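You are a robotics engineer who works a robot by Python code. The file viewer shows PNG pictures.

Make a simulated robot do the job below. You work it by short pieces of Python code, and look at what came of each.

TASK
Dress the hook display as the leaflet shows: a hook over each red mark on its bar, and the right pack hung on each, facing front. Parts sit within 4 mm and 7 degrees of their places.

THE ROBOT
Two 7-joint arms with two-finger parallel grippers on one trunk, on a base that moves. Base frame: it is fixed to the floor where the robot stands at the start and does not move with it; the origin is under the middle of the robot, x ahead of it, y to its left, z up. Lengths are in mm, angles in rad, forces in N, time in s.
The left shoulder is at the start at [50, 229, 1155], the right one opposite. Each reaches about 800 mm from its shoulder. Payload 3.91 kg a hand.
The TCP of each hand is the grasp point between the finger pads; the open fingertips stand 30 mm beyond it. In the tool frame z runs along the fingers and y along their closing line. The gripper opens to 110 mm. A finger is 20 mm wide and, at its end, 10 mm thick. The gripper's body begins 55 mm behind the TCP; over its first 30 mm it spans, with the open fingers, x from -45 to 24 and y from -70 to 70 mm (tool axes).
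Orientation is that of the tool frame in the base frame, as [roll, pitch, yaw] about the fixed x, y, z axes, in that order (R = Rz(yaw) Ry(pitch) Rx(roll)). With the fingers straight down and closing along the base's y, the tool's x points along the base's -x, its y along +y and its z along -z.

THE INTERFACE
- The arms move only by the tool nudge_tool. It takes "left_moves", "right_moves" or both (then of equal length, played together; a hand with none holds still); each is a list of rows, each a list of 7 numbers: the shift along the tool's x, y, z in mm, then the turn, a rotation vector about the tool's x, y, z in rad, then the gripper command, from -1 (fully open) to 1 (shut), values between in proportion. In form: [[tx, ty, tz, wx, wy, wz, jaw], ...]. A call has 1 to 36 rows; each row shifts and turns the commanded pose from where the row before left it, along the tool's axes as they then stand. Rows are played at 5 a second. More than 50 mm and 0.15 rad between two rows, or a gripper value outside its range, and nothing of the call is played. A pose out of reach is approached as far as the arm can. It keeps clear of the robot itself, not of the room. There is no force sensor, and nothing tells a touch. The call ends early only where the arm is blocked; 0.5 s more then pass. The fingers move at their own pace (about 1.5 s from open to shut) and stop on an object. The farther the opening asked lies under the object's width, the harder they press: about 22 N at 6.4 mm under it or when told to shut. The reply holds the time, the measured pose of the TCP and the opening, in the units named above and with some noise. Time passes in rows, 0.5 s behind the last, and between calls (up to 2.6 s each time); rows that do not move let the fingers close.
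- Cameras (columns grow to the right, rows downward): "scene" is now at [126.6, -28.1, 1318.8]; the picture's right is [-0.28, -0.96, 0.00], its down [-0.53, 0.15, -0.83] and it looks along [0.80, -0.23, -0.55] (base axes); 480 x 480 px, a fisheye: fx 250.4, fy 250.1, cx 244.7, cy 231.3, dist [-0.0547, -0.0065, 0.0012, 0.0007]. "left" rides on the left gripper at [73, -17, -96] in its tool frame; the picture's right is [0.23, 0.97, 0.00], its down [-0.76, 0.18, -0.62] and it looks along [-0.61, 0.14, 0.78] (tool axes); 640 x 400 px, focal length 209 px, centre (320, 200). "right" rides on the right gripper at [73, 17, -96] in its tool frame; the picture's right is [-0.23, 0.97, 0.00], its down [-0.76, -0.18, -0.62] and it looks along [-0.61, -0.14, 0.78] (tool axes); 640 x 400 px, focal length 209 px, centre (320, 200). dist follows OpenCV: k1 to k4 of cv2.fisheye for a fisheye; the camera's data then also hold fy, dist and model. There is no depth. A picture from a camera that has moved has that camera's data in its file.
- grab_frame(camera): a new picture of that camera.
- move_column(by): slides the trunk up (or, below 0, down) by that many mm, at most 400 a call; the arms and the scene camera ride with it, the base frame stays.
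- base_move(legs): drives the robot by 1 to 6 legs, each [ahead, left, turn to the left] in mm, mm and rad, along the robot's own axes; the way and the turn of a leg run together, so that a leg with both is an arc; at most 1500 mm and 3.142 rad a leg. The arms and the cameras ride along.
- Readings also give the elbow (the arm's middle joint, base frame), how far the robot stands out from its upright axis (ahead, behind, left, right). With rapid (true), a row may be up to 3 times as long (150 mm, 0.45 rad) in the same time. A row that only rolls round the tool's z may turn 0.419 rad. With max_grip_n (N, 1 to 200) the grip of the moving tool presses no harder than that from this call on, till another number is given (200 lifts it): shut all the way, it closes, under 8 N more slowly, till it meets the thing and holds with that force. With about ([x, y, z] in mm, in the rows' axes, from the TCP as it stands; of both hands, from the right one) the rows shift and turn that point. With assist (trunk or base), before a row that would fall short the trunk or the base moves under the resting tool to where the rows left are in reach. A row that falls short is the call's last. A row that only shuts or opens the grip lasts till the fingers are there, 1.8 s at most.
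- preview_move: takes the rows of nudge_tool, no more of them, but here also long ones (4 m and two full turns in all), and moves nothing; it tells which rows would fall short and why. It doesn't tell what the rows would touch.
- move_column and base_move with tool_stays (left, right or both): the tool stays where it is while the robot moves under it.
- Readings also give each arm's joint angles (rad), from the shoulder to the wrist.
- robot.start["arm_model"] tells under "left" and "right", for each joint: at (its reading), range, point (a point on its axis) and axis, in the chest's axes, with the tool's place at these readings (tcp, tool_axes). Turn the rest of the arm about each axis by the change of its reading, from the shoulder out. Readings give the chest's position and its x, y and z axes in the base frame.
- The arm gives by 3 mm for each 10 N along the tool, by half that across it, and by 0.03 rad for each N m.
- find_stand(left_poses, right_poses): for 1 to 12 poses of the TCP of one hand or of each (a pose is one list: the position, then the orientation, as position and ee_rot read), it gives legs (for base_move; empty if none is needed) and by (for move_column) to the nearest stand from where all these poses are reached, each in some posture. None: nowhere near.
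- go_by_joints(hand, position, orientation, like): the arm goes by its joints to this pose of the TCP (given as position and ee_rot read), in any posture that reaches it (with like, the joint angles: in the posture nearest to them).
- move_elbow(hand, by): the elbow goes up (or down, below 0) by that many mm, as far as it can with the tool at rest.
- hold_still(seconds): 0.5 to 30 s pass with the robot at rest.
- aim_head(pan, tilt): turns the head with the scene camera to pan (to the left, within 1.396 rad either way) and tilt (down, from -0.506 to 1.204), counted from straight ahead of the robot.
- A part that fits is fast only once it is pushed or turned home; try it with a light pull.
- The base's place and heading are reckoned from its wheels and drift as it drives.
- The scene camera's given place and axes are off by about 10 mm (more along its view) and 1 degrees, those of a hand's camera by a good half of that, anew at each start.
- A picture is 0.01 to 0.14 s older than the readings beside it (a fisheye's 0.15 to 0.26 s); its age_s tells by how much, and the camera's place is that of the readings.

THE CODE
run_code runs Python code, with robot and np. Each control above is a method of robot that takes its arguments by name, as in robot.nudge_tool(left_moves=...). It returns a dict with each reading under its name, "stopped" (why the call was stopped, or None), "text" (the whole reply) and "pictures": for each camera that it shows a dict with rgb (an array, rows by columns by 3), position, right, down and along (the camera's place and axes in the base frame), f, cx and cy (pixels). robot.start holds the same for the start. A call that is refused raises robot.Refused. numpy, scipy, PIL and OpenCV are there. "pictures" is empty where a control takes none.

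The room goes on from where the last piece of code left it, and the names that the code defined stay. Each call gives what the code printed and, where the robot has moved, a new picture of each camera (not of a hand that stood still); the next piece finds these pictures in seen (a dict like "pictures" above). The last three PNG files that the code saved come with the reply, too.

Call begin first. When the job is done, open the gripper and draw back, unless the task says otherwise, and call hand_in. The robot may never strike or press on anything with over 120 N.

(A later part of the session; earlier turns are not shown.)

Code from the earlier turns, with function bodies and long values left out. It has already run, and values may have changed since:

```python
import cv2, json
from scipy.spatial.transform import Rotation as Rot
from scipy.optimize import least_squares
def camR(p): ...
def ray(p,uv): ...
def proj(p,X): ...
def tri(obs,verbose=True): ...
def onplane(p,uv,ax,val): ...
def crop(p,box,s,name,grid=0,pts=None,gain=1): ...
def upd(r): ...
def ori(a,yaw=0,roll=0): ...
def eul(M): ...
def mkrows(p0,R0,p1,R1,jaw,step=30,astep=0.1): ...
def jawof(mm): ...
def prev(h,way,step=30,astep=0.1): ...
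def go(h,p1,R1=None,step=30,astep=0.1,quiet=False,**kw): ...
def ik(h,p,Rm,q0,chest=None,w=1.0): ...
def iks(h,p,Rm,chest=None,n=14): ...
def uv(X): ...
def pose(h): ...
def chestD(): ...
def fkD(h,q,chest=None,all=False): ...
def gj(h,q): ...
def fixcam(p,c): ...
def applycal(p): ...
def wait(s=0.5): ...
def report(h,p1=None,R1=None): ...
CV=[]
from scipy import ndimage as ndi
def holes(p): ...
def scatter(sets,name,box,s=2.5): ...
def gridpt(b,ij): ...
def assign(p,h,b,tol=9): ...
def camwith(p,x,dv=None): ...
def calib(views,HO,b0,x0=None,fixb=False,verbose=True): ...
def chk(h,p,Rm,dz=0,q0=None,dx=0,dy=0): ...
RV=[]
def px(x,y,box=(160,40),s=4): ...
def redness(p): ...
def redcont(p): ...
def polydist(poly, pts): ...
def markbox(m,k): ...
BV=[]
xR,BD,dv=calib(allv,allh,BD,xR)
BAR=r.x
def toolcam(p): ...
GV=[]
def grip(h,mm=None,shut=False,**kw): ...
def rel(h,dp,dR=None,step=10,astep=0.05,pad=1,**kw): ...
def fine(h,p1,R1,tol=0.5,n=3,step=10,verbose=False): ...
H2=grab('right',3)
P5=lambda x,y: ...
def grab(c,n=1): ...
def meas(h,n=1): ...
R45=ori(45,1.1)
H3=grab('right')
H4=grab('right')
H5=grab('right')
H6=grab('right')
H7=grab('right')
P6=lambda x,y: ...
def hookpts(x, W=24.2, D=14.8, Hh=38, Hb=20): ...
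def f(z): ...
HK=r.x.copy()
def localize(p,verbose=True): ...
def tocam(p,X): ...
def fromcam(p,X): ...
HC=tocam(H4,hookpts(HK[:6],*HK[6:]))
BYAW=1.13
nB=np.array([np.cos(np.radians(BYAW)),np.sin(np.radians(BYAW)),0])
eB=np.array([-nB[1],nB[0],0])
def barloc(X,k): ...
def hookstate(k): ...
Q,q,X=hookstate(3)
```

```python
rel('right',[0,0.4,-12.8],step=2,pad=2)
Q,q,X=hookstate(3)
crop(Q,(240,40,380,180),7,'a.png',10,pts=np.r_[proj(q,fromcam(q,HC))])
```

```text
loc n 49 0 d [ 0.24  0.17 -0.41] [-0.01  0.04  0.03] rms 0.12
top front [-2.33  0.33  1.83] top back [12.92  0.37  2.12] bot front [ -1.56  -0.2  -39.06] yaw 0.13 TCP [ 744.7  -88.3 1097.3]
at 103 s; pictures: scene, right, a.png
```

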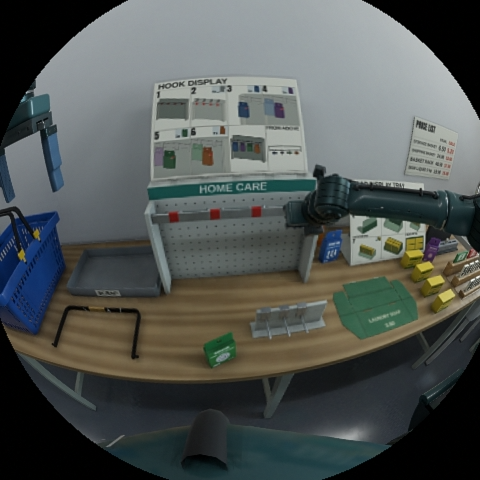

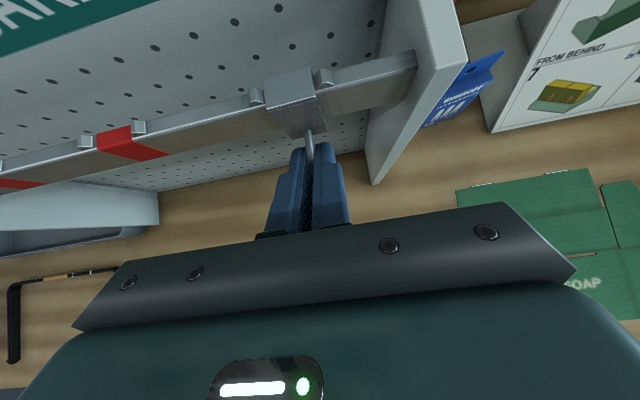

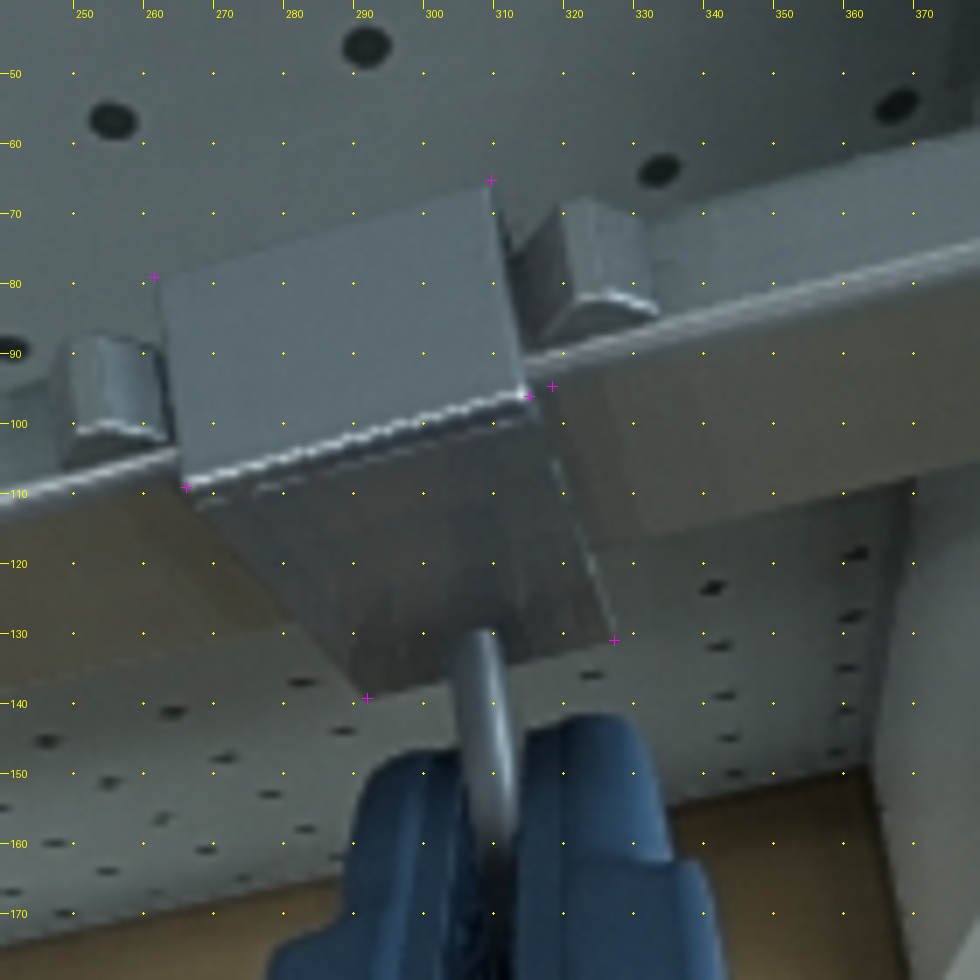

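```python
grip('right',26);Q1=grab('right')
rel('right',[-40,0,40],step=8);Q2=grab('right')
crop(Q1,(240,40,380,180),5,'a.png',10,pts=np.r_[proj(q,fromcam(q,HC))])
crop(Q2,(240,40,380,180),5,'b.png',10)
go('right',[600,-86,1060],R45,step=30)
go('right',[570,-86,950],R45,step=25);fine('right',[575,-86,940],R45,n=1,tol=1)
H=grab('right');crop(H,(250,40,390,240),5,'c.png',10,pts=proj(H,np.array([[555.9,-86.1,908.2],[614.4,-85.6,902.9]])))
```

```text
opening 25.8
right p=[ 599.4  -85.6 1060.3] open=25.8 q=[ 1.77  0.98 -1.97  2.31  0.68 -1.21 -1.58] elbow=[ 372. -365. 1270.] t=107.2 err=[-0.6  0.4  0.3] rot=[0.02 0.08 0.05]
right p=[572.  -83.2 949. ] open=25.8 q=[ 1.47  0.92 -2.08  2.26  0.27 -1.2  -1.38] elbow=[ 387. -354. 1210.] t=108.6 err=[ 2.   2.8 -1. ] rot=[-0.43 -0.04 -0.11]
right at [572.7 -86.9 941.7] err [-2.3 -0.9  1.7] rot [0.1  0.14 0.08] q [ 1.45  0.93 -2.09  2.24  0.25 -1.17 -1.37] t 109.3
at 109 s; pictures: scene, right, a.png, b.png, c.png
```

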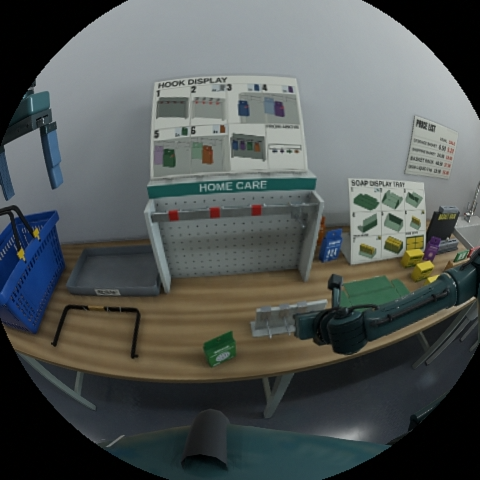

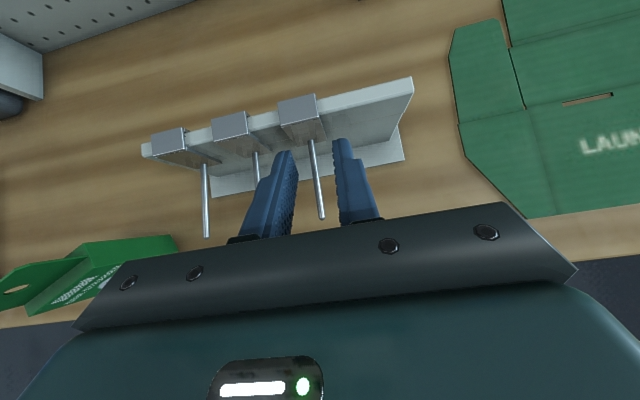

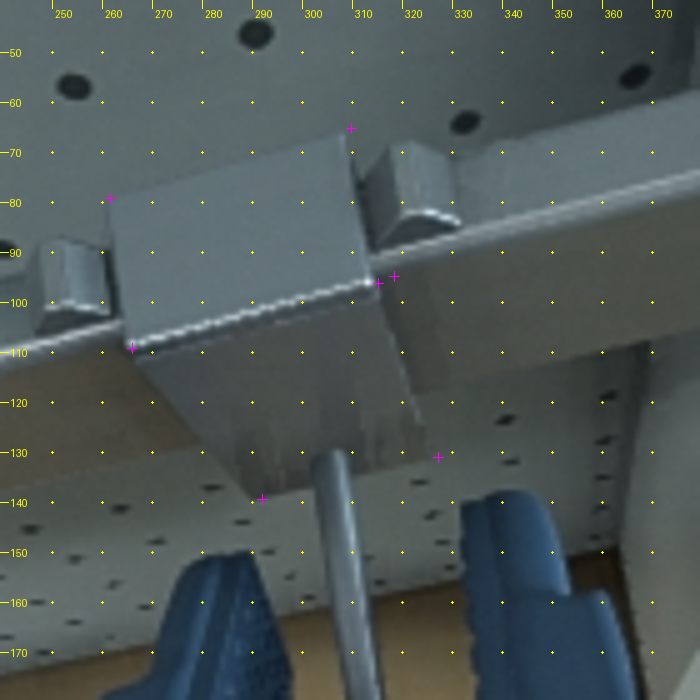

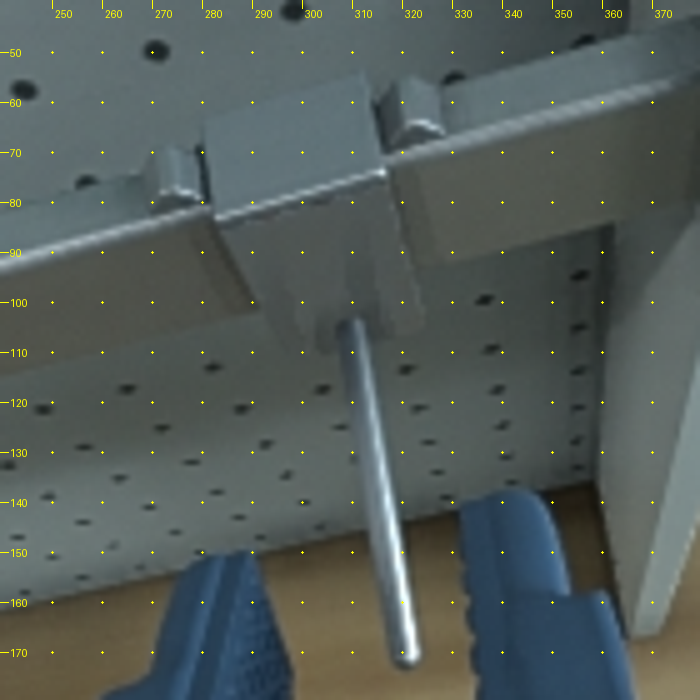

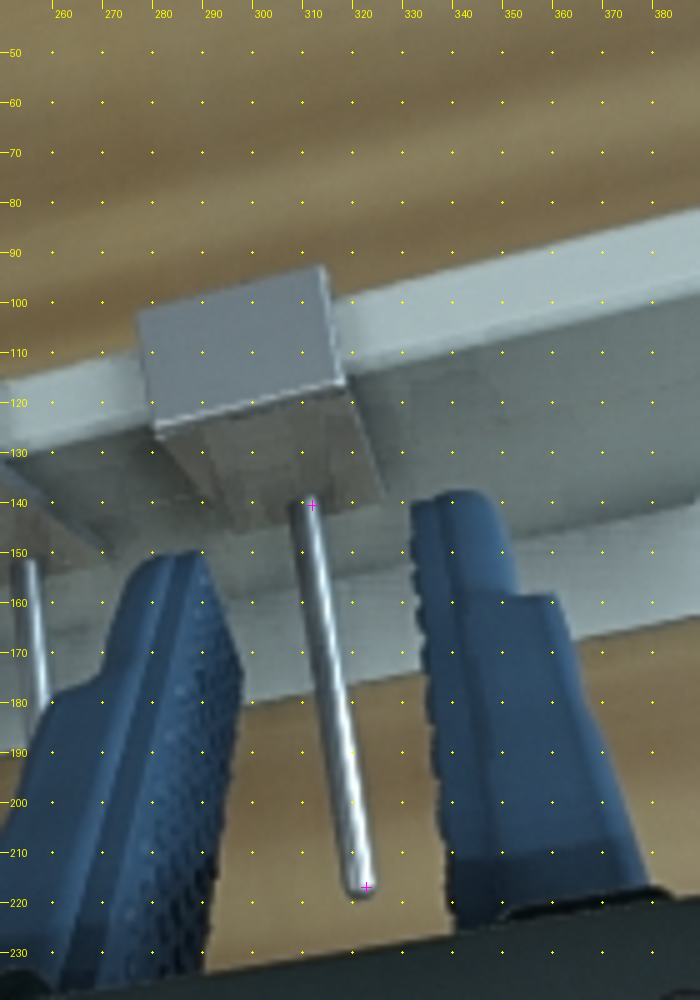

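```python
def edgefit(p,ptsfun,edges,x0,prior,srch=(5,2.5,1.5),verbose=True):
    a=cv2.GaussianBlur(p['rgb'].astype(np.float32),(0,0),0.6);x=np.array(x0,float)
    for sr in srch:
        P=proj(p,ptsfun(x));ob=[]
        for e in edges:
            i,j=e[:2];t0,t1=e[2:] if len(e)>2 else (.15,.85)
            d=P[j]-P[i];Ln=np.linalg.norm(d);n=np.array([-d[1],d[0]])/Ln
            for t in np.linspace(t0,t1,max(3,int(Ln*(t1-t0)/2))):
                c=P[i]+t*d;s=np.arange(-sr-.5,sr+.51,.125);S=c+np.outer(s,n)
                v=np.stack([ndi.map_coordinates(a[...,k],[S[:,1],S[:,0]],order=1,mode='nearest') for k in range(3)],1)
                g=np.linalg.norm(v[8:]-v[:-8],axis=1);k=g.argmax()
                if g[k]>5 and 0<k<len(g)-1: ob.append((i,j,*S[k+4]))
        ob=np.array(ob);I=ob[:,0].astype(int);J=ob[:,1].astype(int)
        def f(x):
            P=proj(p,ptsfun(x));d=P[J]-P[I];n=np.c_[-d[:,1],d[:,0]]/np.linalg.norm(d,axis=1)[:,None]
            return np.r_[((ob[:,2:]-P[I])*n).sum(1)/0.7,(x-x0)/prior]
        r=least_squares(f,x,loss='soft_l1',x_scale=prior);x=r.x
    if verbose:print('edgefit n',len(ob),'med',np.median(np.abs(r.fun[:len(ob)]*.7)).round(2))
    return x
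HE=[(0,1),(1,2,.05,.4),(3,0),(3,4),(2,5,.3,.9),(4,5,.05,.3),(4,5,.72,.95)]
hp=lambda x:hookpts(x,*HK[6:])
pri=np.array([5,5,.4,.03,.02,.02])
xx=edgefit(H7,hp,HE,np.r_[HK[:3]-H4['tool'][0]+H7['tool'][0],HK[3:6]],pri);print(xx[:3]-H7['tool'][0],np.degrees(xx[3:]))
p,_=pose('right');rel('right',np.array([579,-85.3,925])-p,step=6,pad=2)
p,_=pose('right');rel('right',np.array([579,-85.3,913])-p,step=4,pad=2);report('right')
H=grab('right')
x=edgefit(H,hp,HE[:4],np.r_[614.2,-85,935.6,HK[3:6]],pri);print(x[:3]-H['tool'][0],np.degrees(x[3:]))
crop(H,(250,40,390,240),5,'a.png',10,pts=proj(H,hp(x)))
```

```text
edgefit n 64 med 0.26
[35.087  0.94  22.583] [-0.344 -0.56   1.317]
right p=[580.2 -87.6 911.6] open=25.8 q=[ 1.42  0.89 -2.12  2.17  0.19 -1.13 -1.32] elbow=[ 391. -345. 1191.] t=111.7
edgefit n 44 med 0.27
[33.126  1.705 24.078] [ 0.421 -0.256  1.156]
at 112 s; pictures: scene, right, a.png
```

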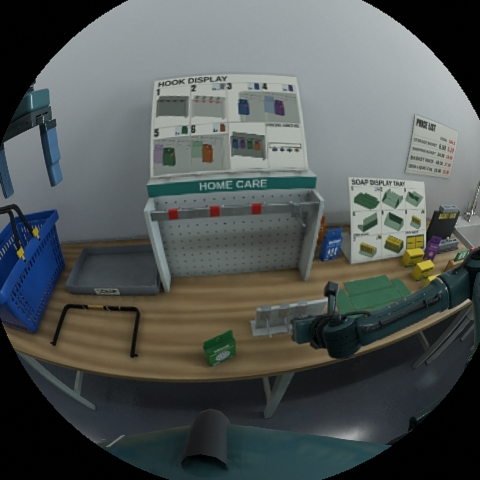

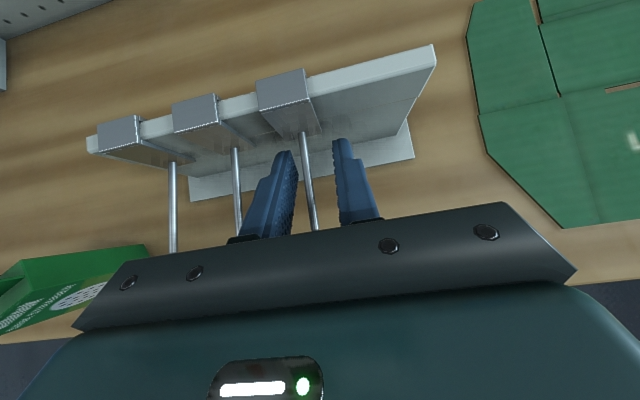

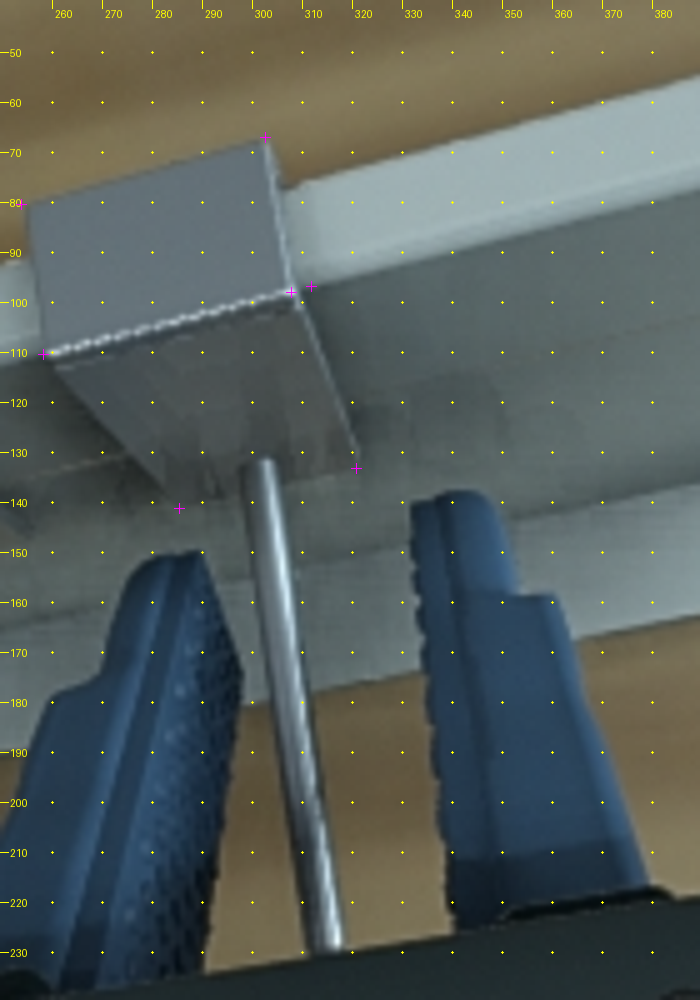

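```python
for p in (H3,H4,H5,H6,H7,Q1,Q2,H): t=toolcam(p);print(t['position'].round(2),t['along'].round(4))
HCref=HC.copy()
def hookoff(H,x): return (hp(x)[:4].mean(0)-fromcam(H,HCref)[:4].mean(0))
d=hookoff(H,x);print(d)
rel('right',[d[0],d[1],0],step=2,pad=2)
H=grab('right');x=edgefit(H,hp,HE[:4],np.r_[x[:2],935.6,HK[3:6]],pri);print(hookoff(H,x))
```

```text
[ 63.73  20.23 -96.1 ] [-0.621 -0.138  0.771]
[ 63.29  20.05 -94.71] [-0.622 -0.139  0.77 ]
[ 63.74  19.79 -94.95] [-0.623 -0.139  0.77 ]
[ 65.48  19.66 -94.99] [-0.622 -0.142  0.77 ]
[ 64.01  18.81 -94.2 ] [-0.622 -0.141  0.77 ]
[ 63.26  19.81 -95.13] [-0.622 -0.141  0.77 ]
[ 63.94  19.64 -95.37] [-0.624 -0.141  0.769]
[ 63.28  21.25 -95.92] [-0.622 -0.139  0.77 ]
[-0.582  3.383  1.06 ]
edgefit n 46 med 0.28
[ 0.571 -0.245  0.976]
at 113 s; pictures: scene, right
```

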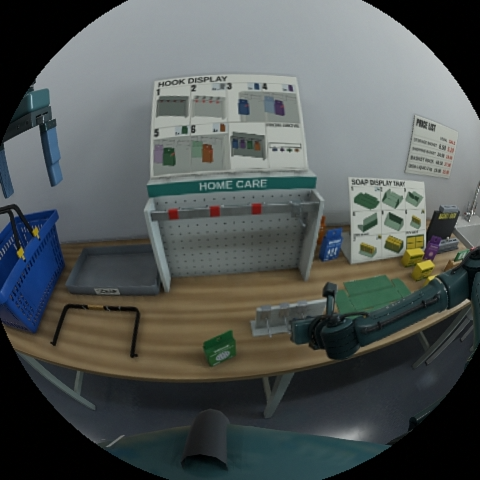

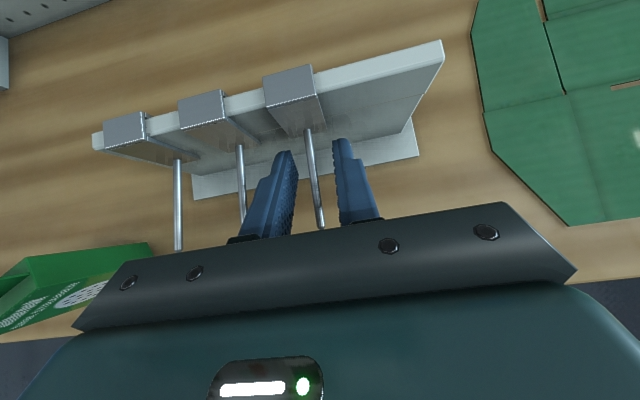

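```python
pics=CV+RV+BV+GV+[H2,H3,H4,H5,H6,H7,Q1,Q2,H]
OFF={'right':(np.mean([p['tool'][1].T@(p['p0']-p['tool'][0]) for p in pics[8:]],0),Rot.from_matrix([p['tool'][1].T@p['R0'] for p in pics[8:]]).mean().as_matrix())}
print(OFF['right'][0])
def toolfromcam(p):
    t,Rm=OFF[p['name']];T=p['R0']@Rm.T;return p['p0']-T@t,T
def meas(h,n=1):
    p=grab(h);return toolfromcam(p) if h in OFF else pose(h)
def pickhook():
    global HC
    grip('right',shut=True);wait();Ha=grab('right')
    x=edgefit(Ha,hp,HE[:4],np.r_[fromcam(Ha,HCref)[2:4].mean(0)[:2],935.6,HK[3:6]],pri)
    rel('right',[0,0,44],step=3);rel('right',[0,0,60],step=15);Hb=grab('right')
    X=fromcam(Hb,tocam(Ha,hp(x)));x0=np.r_[X[2:4].mean(0),x[3:]]
    x2=edgefit(Hb,hp,HE,x0,np.array([1,1,.3,.03,.02,.02]));print('shift',(x2-x0)[:3],'rot',np.degrees(x2[3:]))
    HC=tocam(Hb,hp(x2))
    crop(Hb,(250,40,390,180),6,'a.png',10,pts=proj(Hb,hp(x2)))
pickhook()
```

```text
[ 72.385  17.132 -95.973]
opening 3.8
edgefit n 45 med 0.27
edgefit n 64 med 0.22
shift [-0.59  -0.571  0.426] rot [ 1.125 -0.798  1.243]
at 119 s; pictures: scene, right, a.png
```

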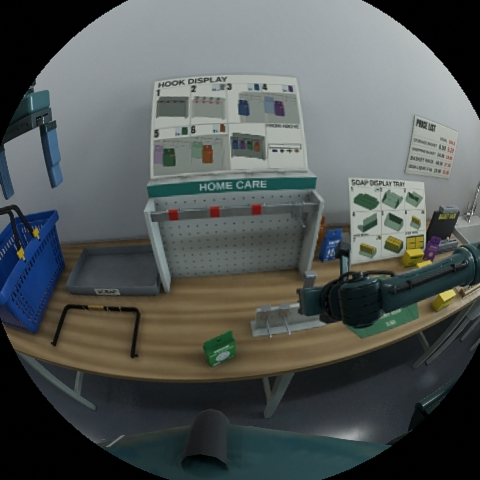

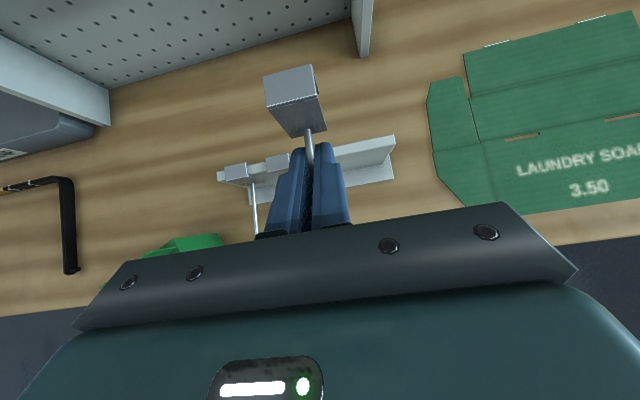

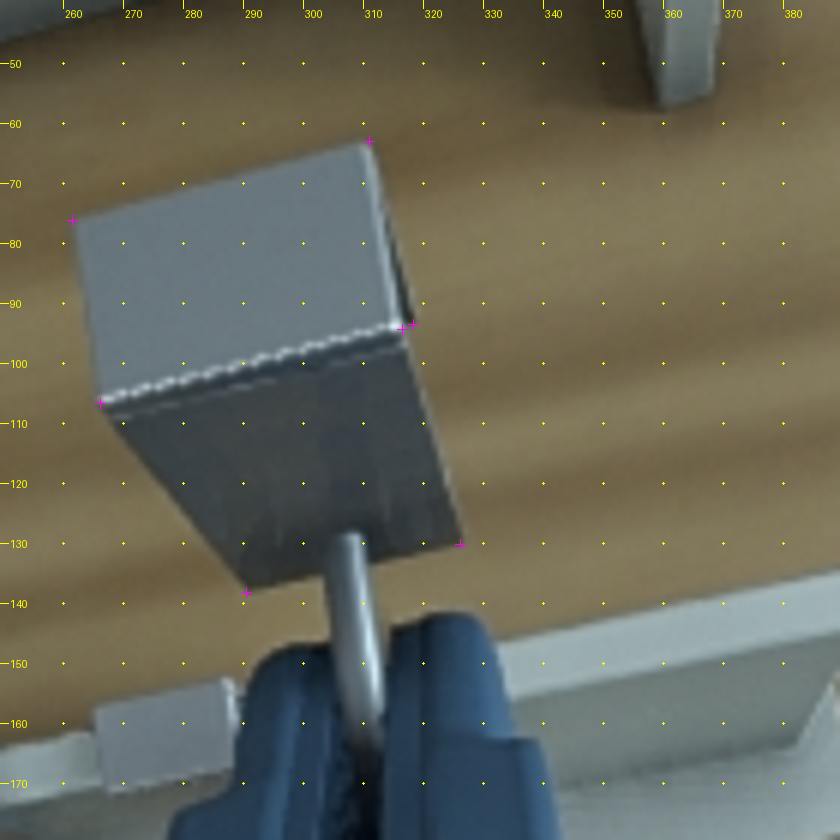

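```python
def approachhook(k,Rm=None):
    Rm=R45 if Rm is None else Rm
    c=markbox(BAR,k).mean(0)
    go('right',[c[0]-140,c[1],1110],Rm,step=30,quiet=True)
    go('right',[c[0]-68,c[1],1130],Rm,step=20);wait()
    Q,q,X=hookstate(k)
    rel('right',np.array([-8,0,28])-(X[2]+X[3])/2,step=5,pad=3)
    Q,q,X=hookstate(k)
    rel('right',np.array([-2.0,0,27])-(X[2]+X[3])/2,step=1.5,pad=3)
    Q,q,X=hookstate(k)
    crop(Q,(240,40,380,180),6,'a.png',10,pts=np.r_[proj(q,markbox(BAR,k)),proj(q,fromcam(q,HC))])
    return X
X=approachhook(2)
```

```text
right p=[ 718.1   11.  1129.1] open=3.8 q=[ 1.83  0.55 -1.8   1.78  0.99 -1.2  -1.76] elbow=[ 454. -259. 1298.] t=121.5 err=[ 2.2  0.4 -0.9] rot=[ 0.06  0.02 -0.02]
loc n 63 0 d [ 0.69  0.5  -0.58] [-0.02  0.01  0.05] rms 0.1
top front [-27.43   0.07  33.62] top back [-12.17   0.09  33.81] bot front [-26.92   0.82  -7.28] yaw 0.10 TCP [ 718.    11.1 1128.9]
loc n 41 0 d [ 0.27  0.57 -0.03] [ 0.06  0.19 -0.07] rms 0.14
top front [-6.91  1.76 28.85] top back [ 8.35  1.78 29.04] bot front [ -6.4    2.51 -12.04] yaw 0.11 TCP [ 737.3   12.9 1123.6]
loc n 38 0 d [ 0.19 -0.67 -0.32] [-0.04  0.16  0.03] rms 0.1
top front [-1.93 -0.96 26.37] top back [13.33 -0.93 26.55] bot front [ -1.43  -0.18 -14.53] yaw 0.14 TCP [ 741.2   10.8 1121.4]
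at 125 s; pictures: scene, right, a.png
```

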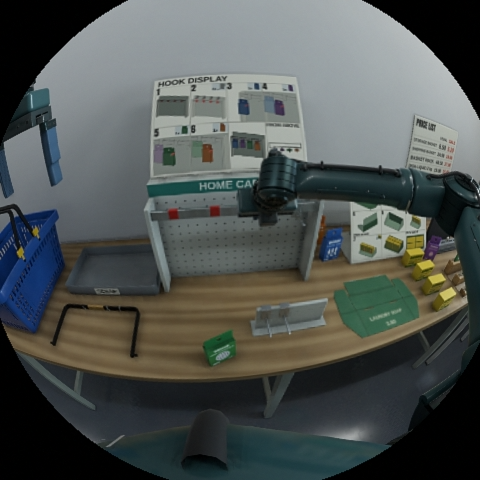

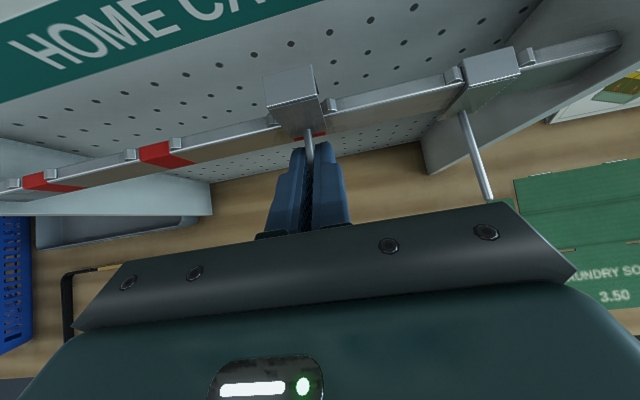

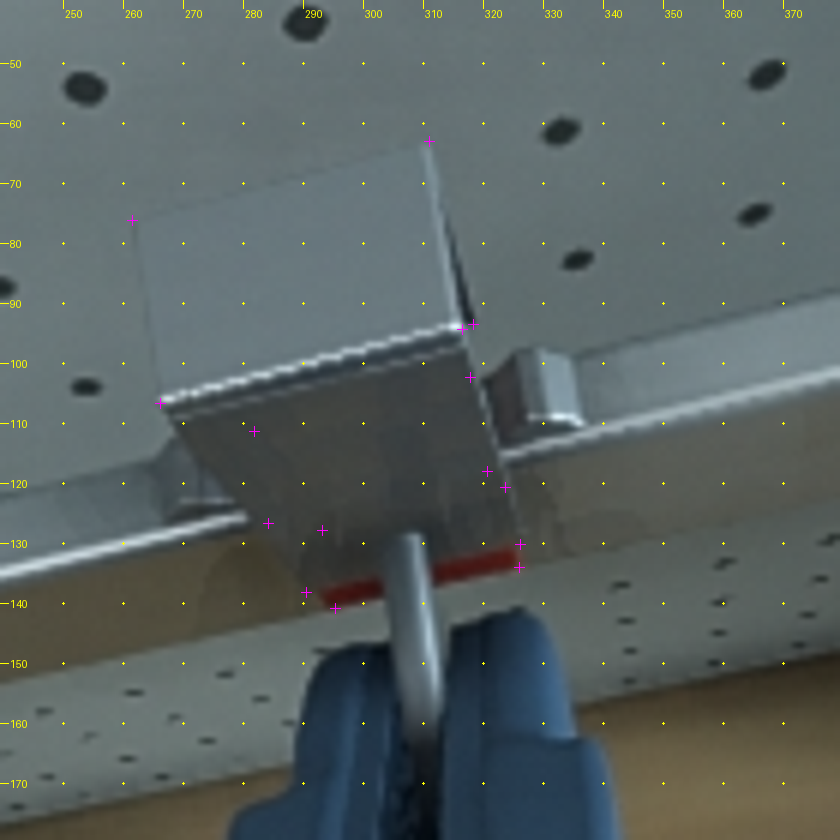

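```python
def lowerhook(k,X):
    t=(X[2]+X[3])/2
    rel('right',[0,-0.5*t[1],15-t[2]],step=2,pad=2)
    Q,q,X=hookstate(k);t=(X[2]+X[3])/2
    crop(Q,(240,40,380,180),5,'a.png',10,pts=proj(q,fromcam(q,HC)))
    x0=np.r_[fromcam(q,HC)[2:4].mean(0),HK[3:6]];x=edgefit(q,hp,HE[:5],x0,np.array([2,2,.3,.03,.02,.02]));print('slip',(x-x0)[:3])
    if np.abs((x-x0)[:3]).max()>1.2 or t[2]>17.5: print('not going on');return
    rel('right',[0,-0.5*t[1],2-t[2]],step=2,pad=2)
    Q,q,X=hookstate(k)
    crop(Q,(240,40,380,180),5,'b.png',10,pts=proj(q,fromcam(q,HC)))
lowerhook(2,X)
```

```text
loc n 53 0 d [ 0.14  0.71 -0.49] [-0.01  0.2  -0.06] rms 0.11
top front [-2.04 -1.6  14.33] top back [13.21 -1.59 14.52] bot front [ -1.52  -0.84 -26.57] yaw 0.07 TCP [ 742.5    9.9 1109.5]
edgefit n 37 med 0.35
slip [ 0.095 -0.076  0.01 ]
loc n 50 0 d [1.09 0.39 1.14] [-0.    0.13  0.07] rms 0.09
top front [-1.88  0.34  3.24] top back [13.37  0.37  3.43] bot front [ -1.37   1.1  -37.66] yaw 0.10 TCP [ 742.    12.1 1098.6]
at 129 s; pictures: scene, right, a.png, b.png
```

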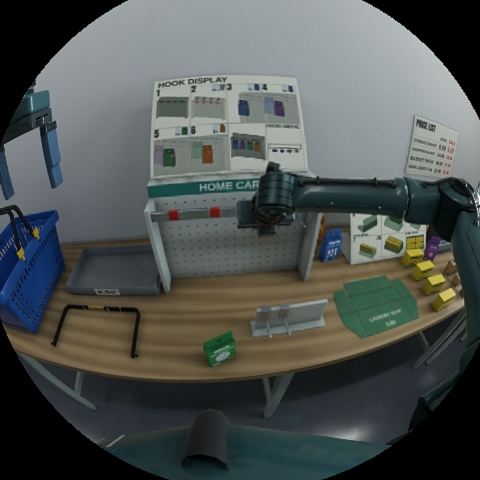

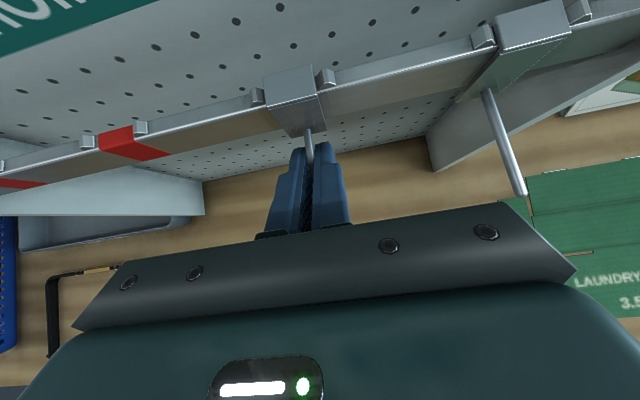

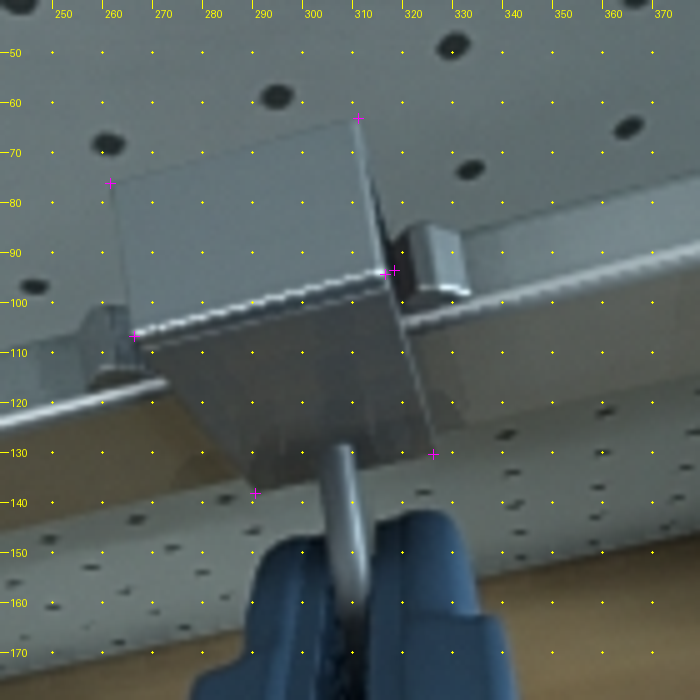

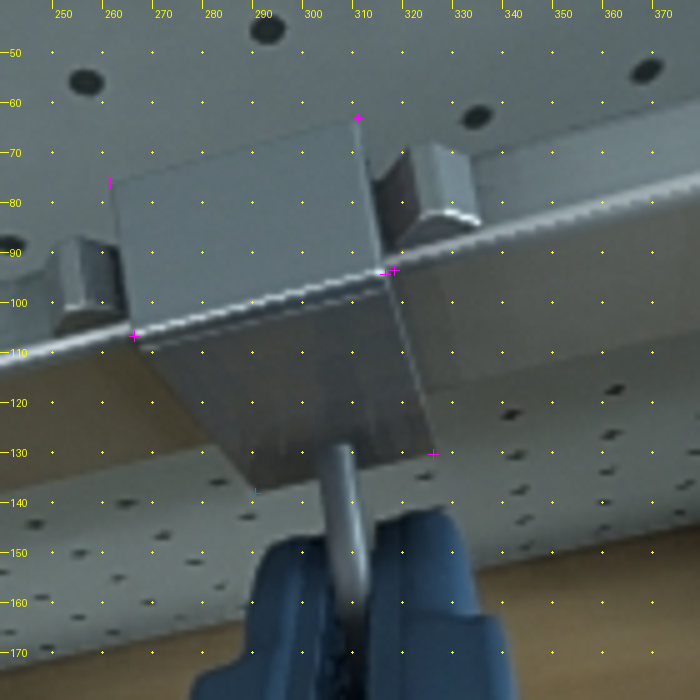

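```python
def releasehook(dz):
    if dz: rel('right',[0,0,dz],step=1,pad=1)
    grip('right',26);rel('right',[-40,0,40],step=8);Q2=grab('right')
    crop(Q2,(240,40,380,180),5,'b.png',10)
def tohook(v,u0):
    go('right',[620,v,1080],R45,step=30,quiet=True)
    go('right',[574,v,950],R45,step=25,quiet=True);wait()
    H=grab('right');x=edgefit(H,hp,HE[:4],np.r_[u0,v,935.6,HK[3:6]],pri);d=hookoff(H,x);print(d)
    rel('right',d+[0,0,12],step=6,pad=2)
    H=grab('right');x=edgefit(H,hp,HE[:4],np.r_[x[:2],935.6,HK[3:6]],pri);d=hookoff(H,x);print(d)
    rel('right',d,step=3,pad=2)
    H=grab('right');x=edgefit(H,hp,HE[:4],np.r_[x[:2],935.6,HK[3:6]],pri);d=hookoff(H,x);print(d)
    if abs(d[1])>0.8:
        rel('right',[0,d[1]*.7,0],step=2,pad=2)
        H=grab('right');x=edgefit(H,hp,HE[:4],np.r_[x[:2],935.6,HK[3:6]],pri);d=hookoff(H,x);print(d)
    crop(H,(250,40,390,240),5,'a.png',10,pts=proj(H,hp(x)));report('right')
releasehook(-1.2)
tohook(-40,613.4)
S=grab('scene');crop(S,(180,270,340,390),7,'c.png',10)
```

```text
opening 25.6
edgefit n 29 med 0.34
[  1.096   0.485 -38.036]
edgefit n 39 med 0.29
[  1.473   1.159 -13.768]
edgefit n 46 med 0.26
[-1.729  0.972  1.817]
edgefit n 45 med 0.23
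[-1.536  0.084  1.361]
right p=[579.6 -40.1 911.1] open=25.6 q=[ 1.4   0.72 -2.09  2.14  0.24 -1.25 -1.26] elbow=[ 428. -310. 1185.] t=139.4
at 139 s; pictures: scene, right, b.png, a.png, c.png
```

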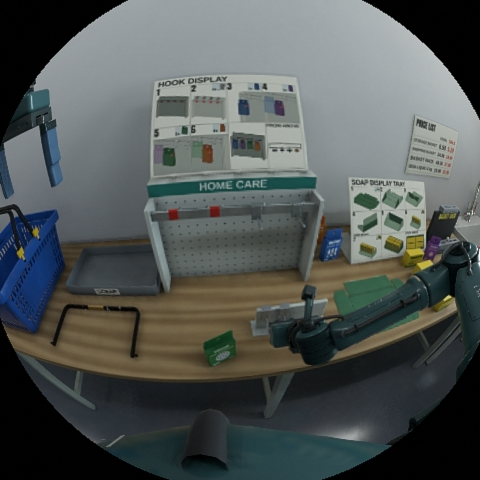

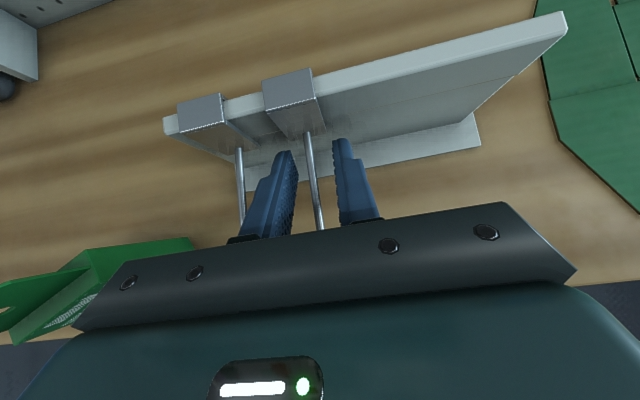

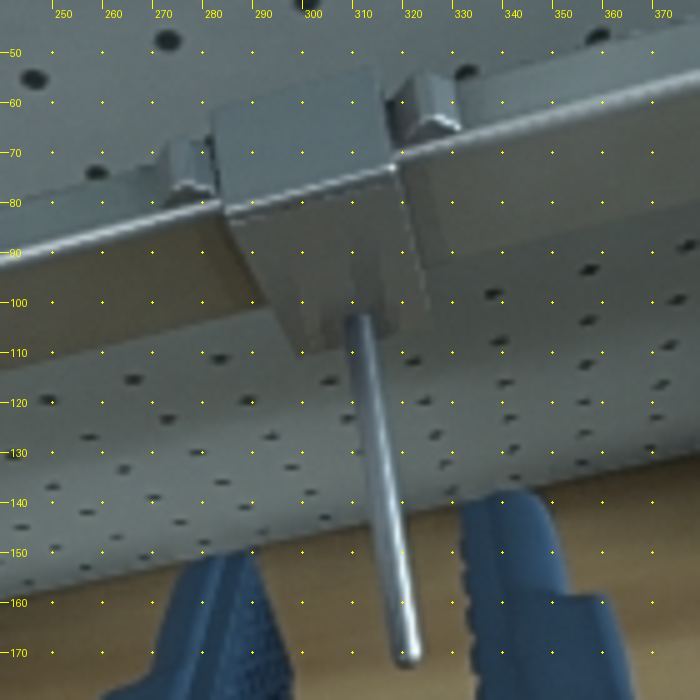

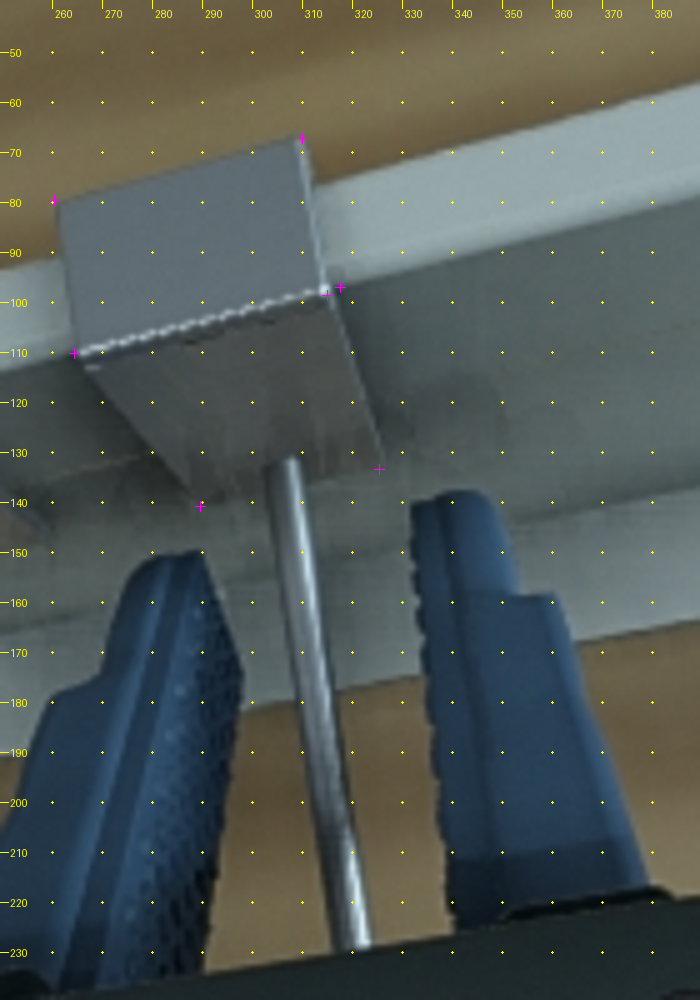

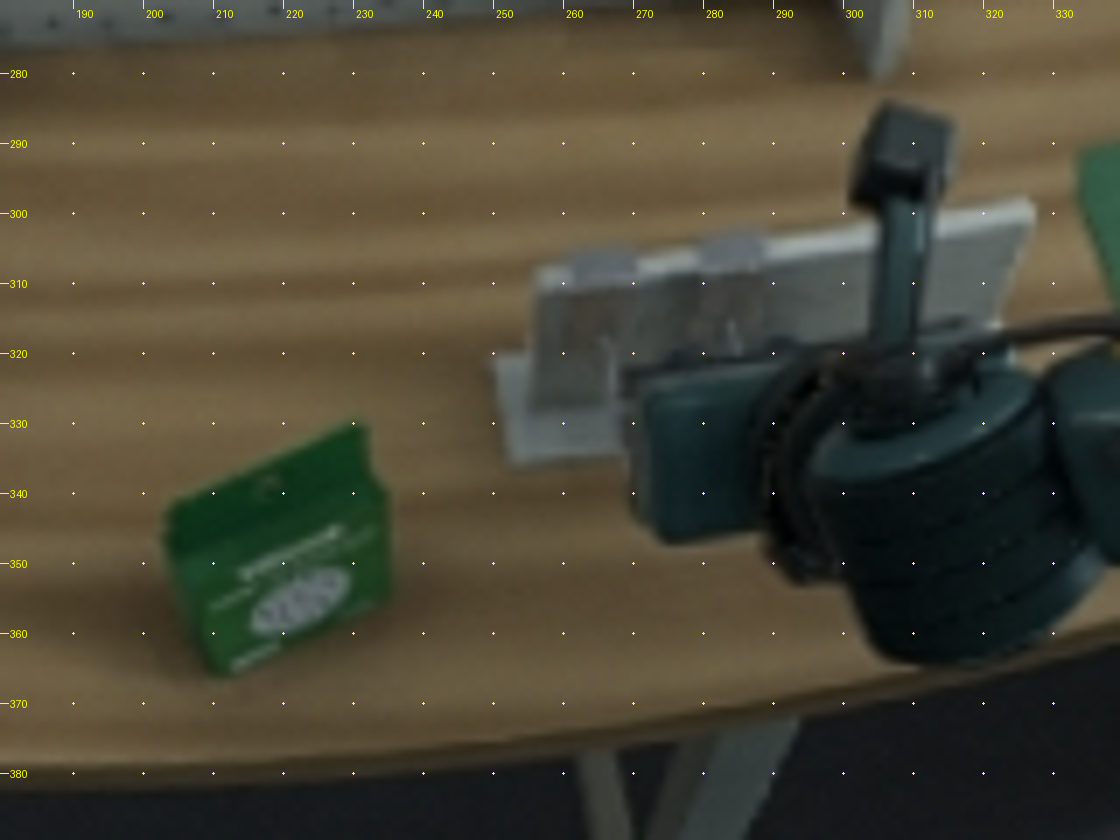

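```python
pickhook()
import shutil;shutil.copy('a.png','c.png')
X=approachhook(1)
```

```text
opening 3.9
edgefit n 45 med 0.28
edgefit n 63 med 0.25
shift [-0.166 -0.408  0.116] rot [ 0.316 -1.014  0.635]
right p=[ 714.6  113.  1131.8] open=3.9 q=[ 1.78  0.25 -1.71  1.59  0.99 -1.31 -1.7 ] elbow=[ 490. -174. 1288.] t=148.5 err=[0.7 1.9 1.8] rot=[-0.06 -0.04  0.08]
loc n 44 0 d [ 1.44  0.99 -0.19] [ 0.01  0.19 -0.04] rms 0.09
top front [-28.01   1.76  37.19] top back [-12.75   1.73  37.39] bot front [-27.46   2.01  -3.72] yaw -0.12 TCP [ 714.7  113.1 1132. ]
loc n 39 0 d [-0.15 -0.46  0.76] [-0.03  0.08  0.04] rms 0.1
top front [-9.12 -1.88 27.54] top back [ 6.13 -1.91 27.75] bot front [ -8.56  -1.65 -13.36] yaw -0.13 TCP [ 734.   108.9 1122.3]
loc n 29 0 d [1.63 0.14 1.61] [-0.06  0.12  0.02] rms 0.08
top front [-3.62  0.18 26.93] top back [11.63  0.14 27.15] bot front [ -3.04   0.42 -13.97] yaw -0.13 TCP [ 739.8  111.3 1121.7]
at 152 s; pictures: scene, right, c.png, a.png
```

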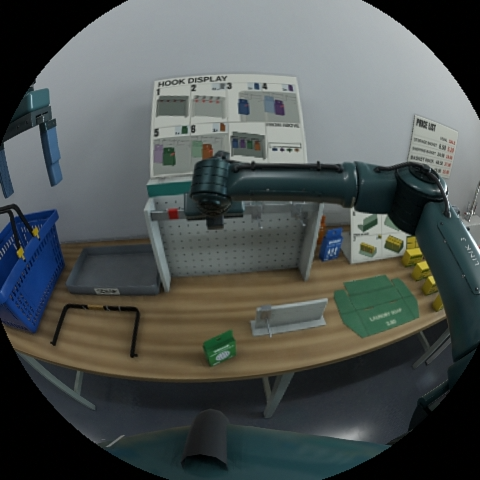

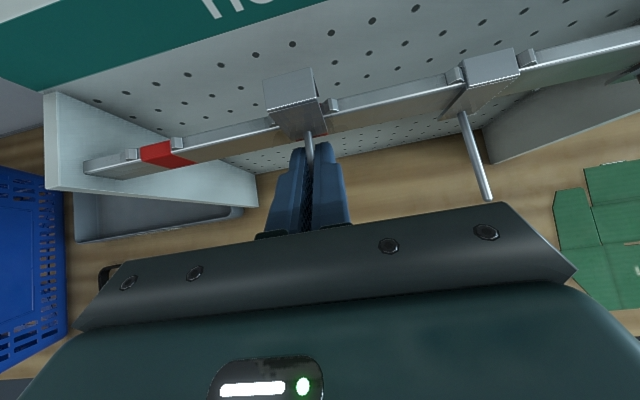

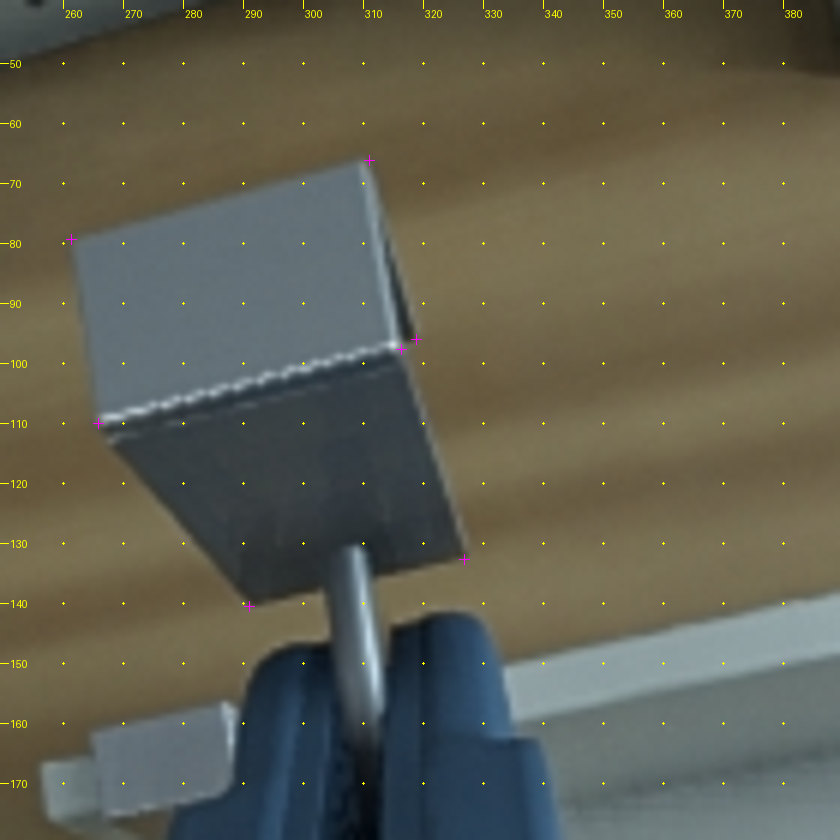

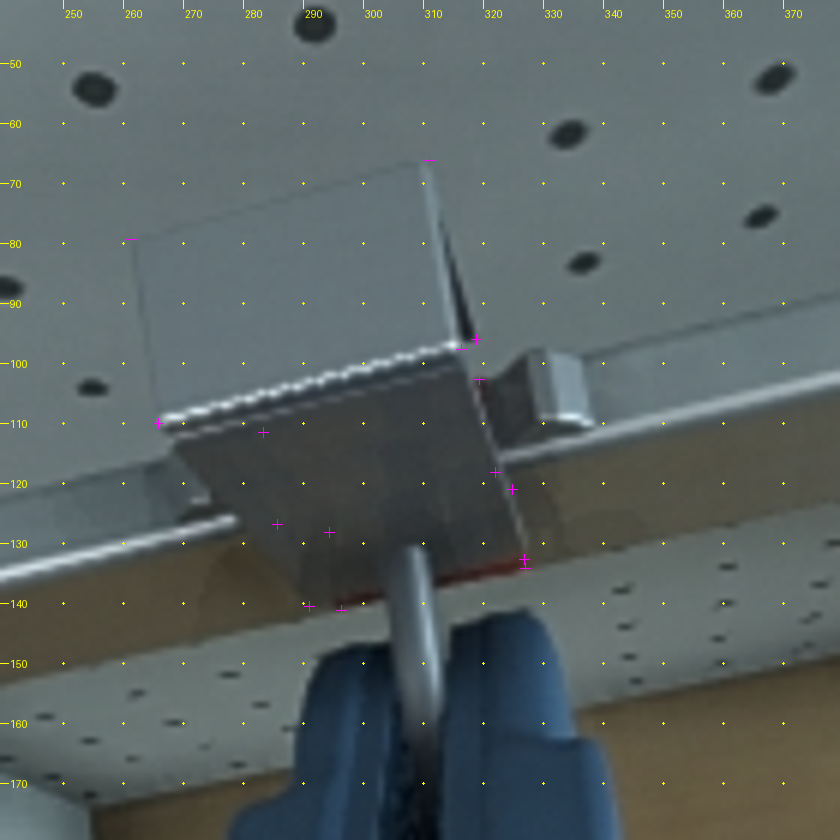

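```python
rel('right',[1.8,0,0],step=1,pad=3)
Q,q,X=hookstate(1)
if (X[2]+X[3])[0]/2>-2.5: lowerhook(1,X)
```

```text
loc n 28 0 d [ 1.26 -0.23  0.34] [0.04 0.16 0.03] rms 0.1
top front [-2.   -0.23 26.2 ] top back [13.25 -0.26 26.37] bot front [ -1.55   0.02 -14.7 ] yaw -0.11 TCP [ 741.6  111.3 1120.8]
loc n 36 0 d [0.47 0.33 1.15] [ 0.02  0.21 -0.03] rms 0.11
top front [-2.07  0.09 18.13] top back [13.19  0.06 18.35] bot front [ -1.5    0.29 -22.77] yaw -0.08 TCP [ 740.6  111.6 1114.4]
edgefit n 39 med 0.37
slip [0.403 0.027 0.052]
not going on
at 155 s; pictures: scene, right, a.png
```

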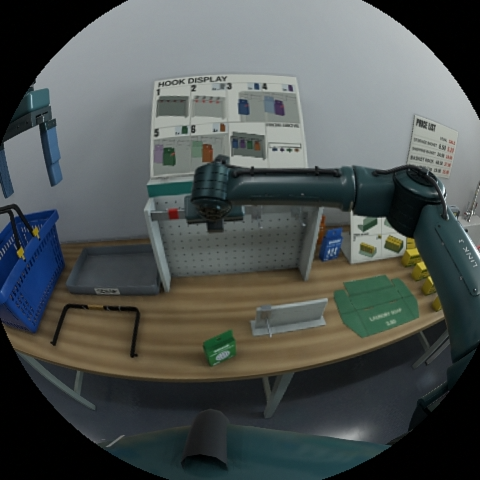

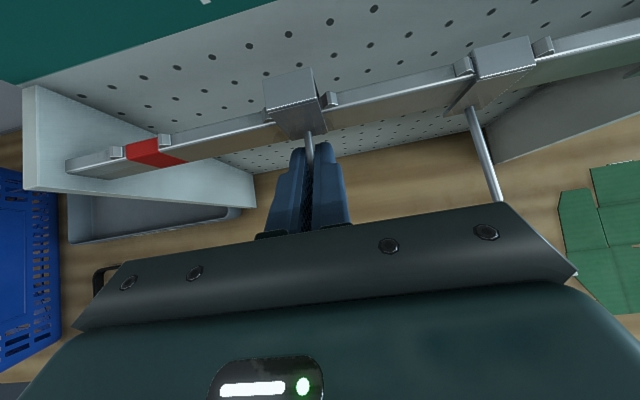

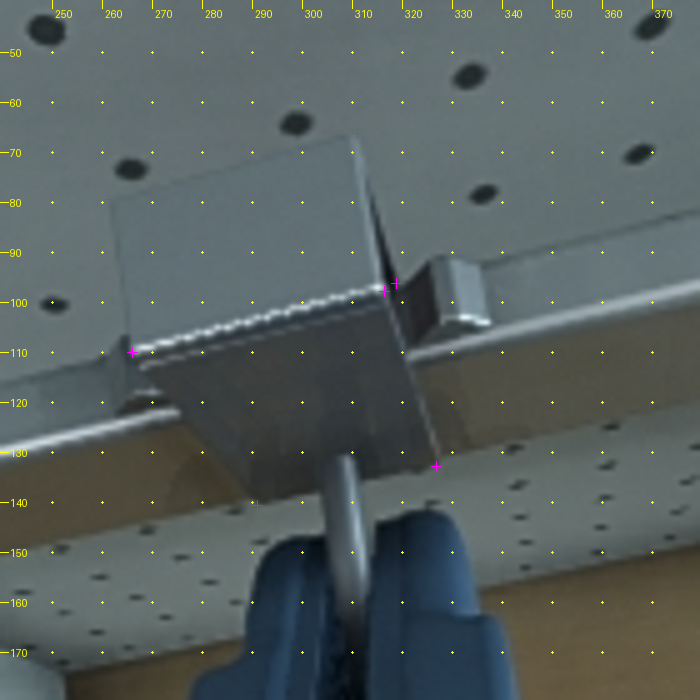

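```python
rel('right',[0.3,0,-3],step=1,pad=3)
Q,q,X=hookstate(1)
crop(Q,(260,50,350,150),9,'a.png',10,pts=proj(q,fromcam(q,HC)))
```

```text
loc n 45 0 d [0.31 1.23 0.4 ] [ 0.    0.17 -0.02] rms 0.11
top front [-2.06 -0.01 13.07] top back [13.2  -0.03 13.28] bot front [ -1.51   0.19 -27.83] yaw -0.08 TCP [ 741.6  111.  1107. ]
at 157 s; pictures: scene, right, a.png
```

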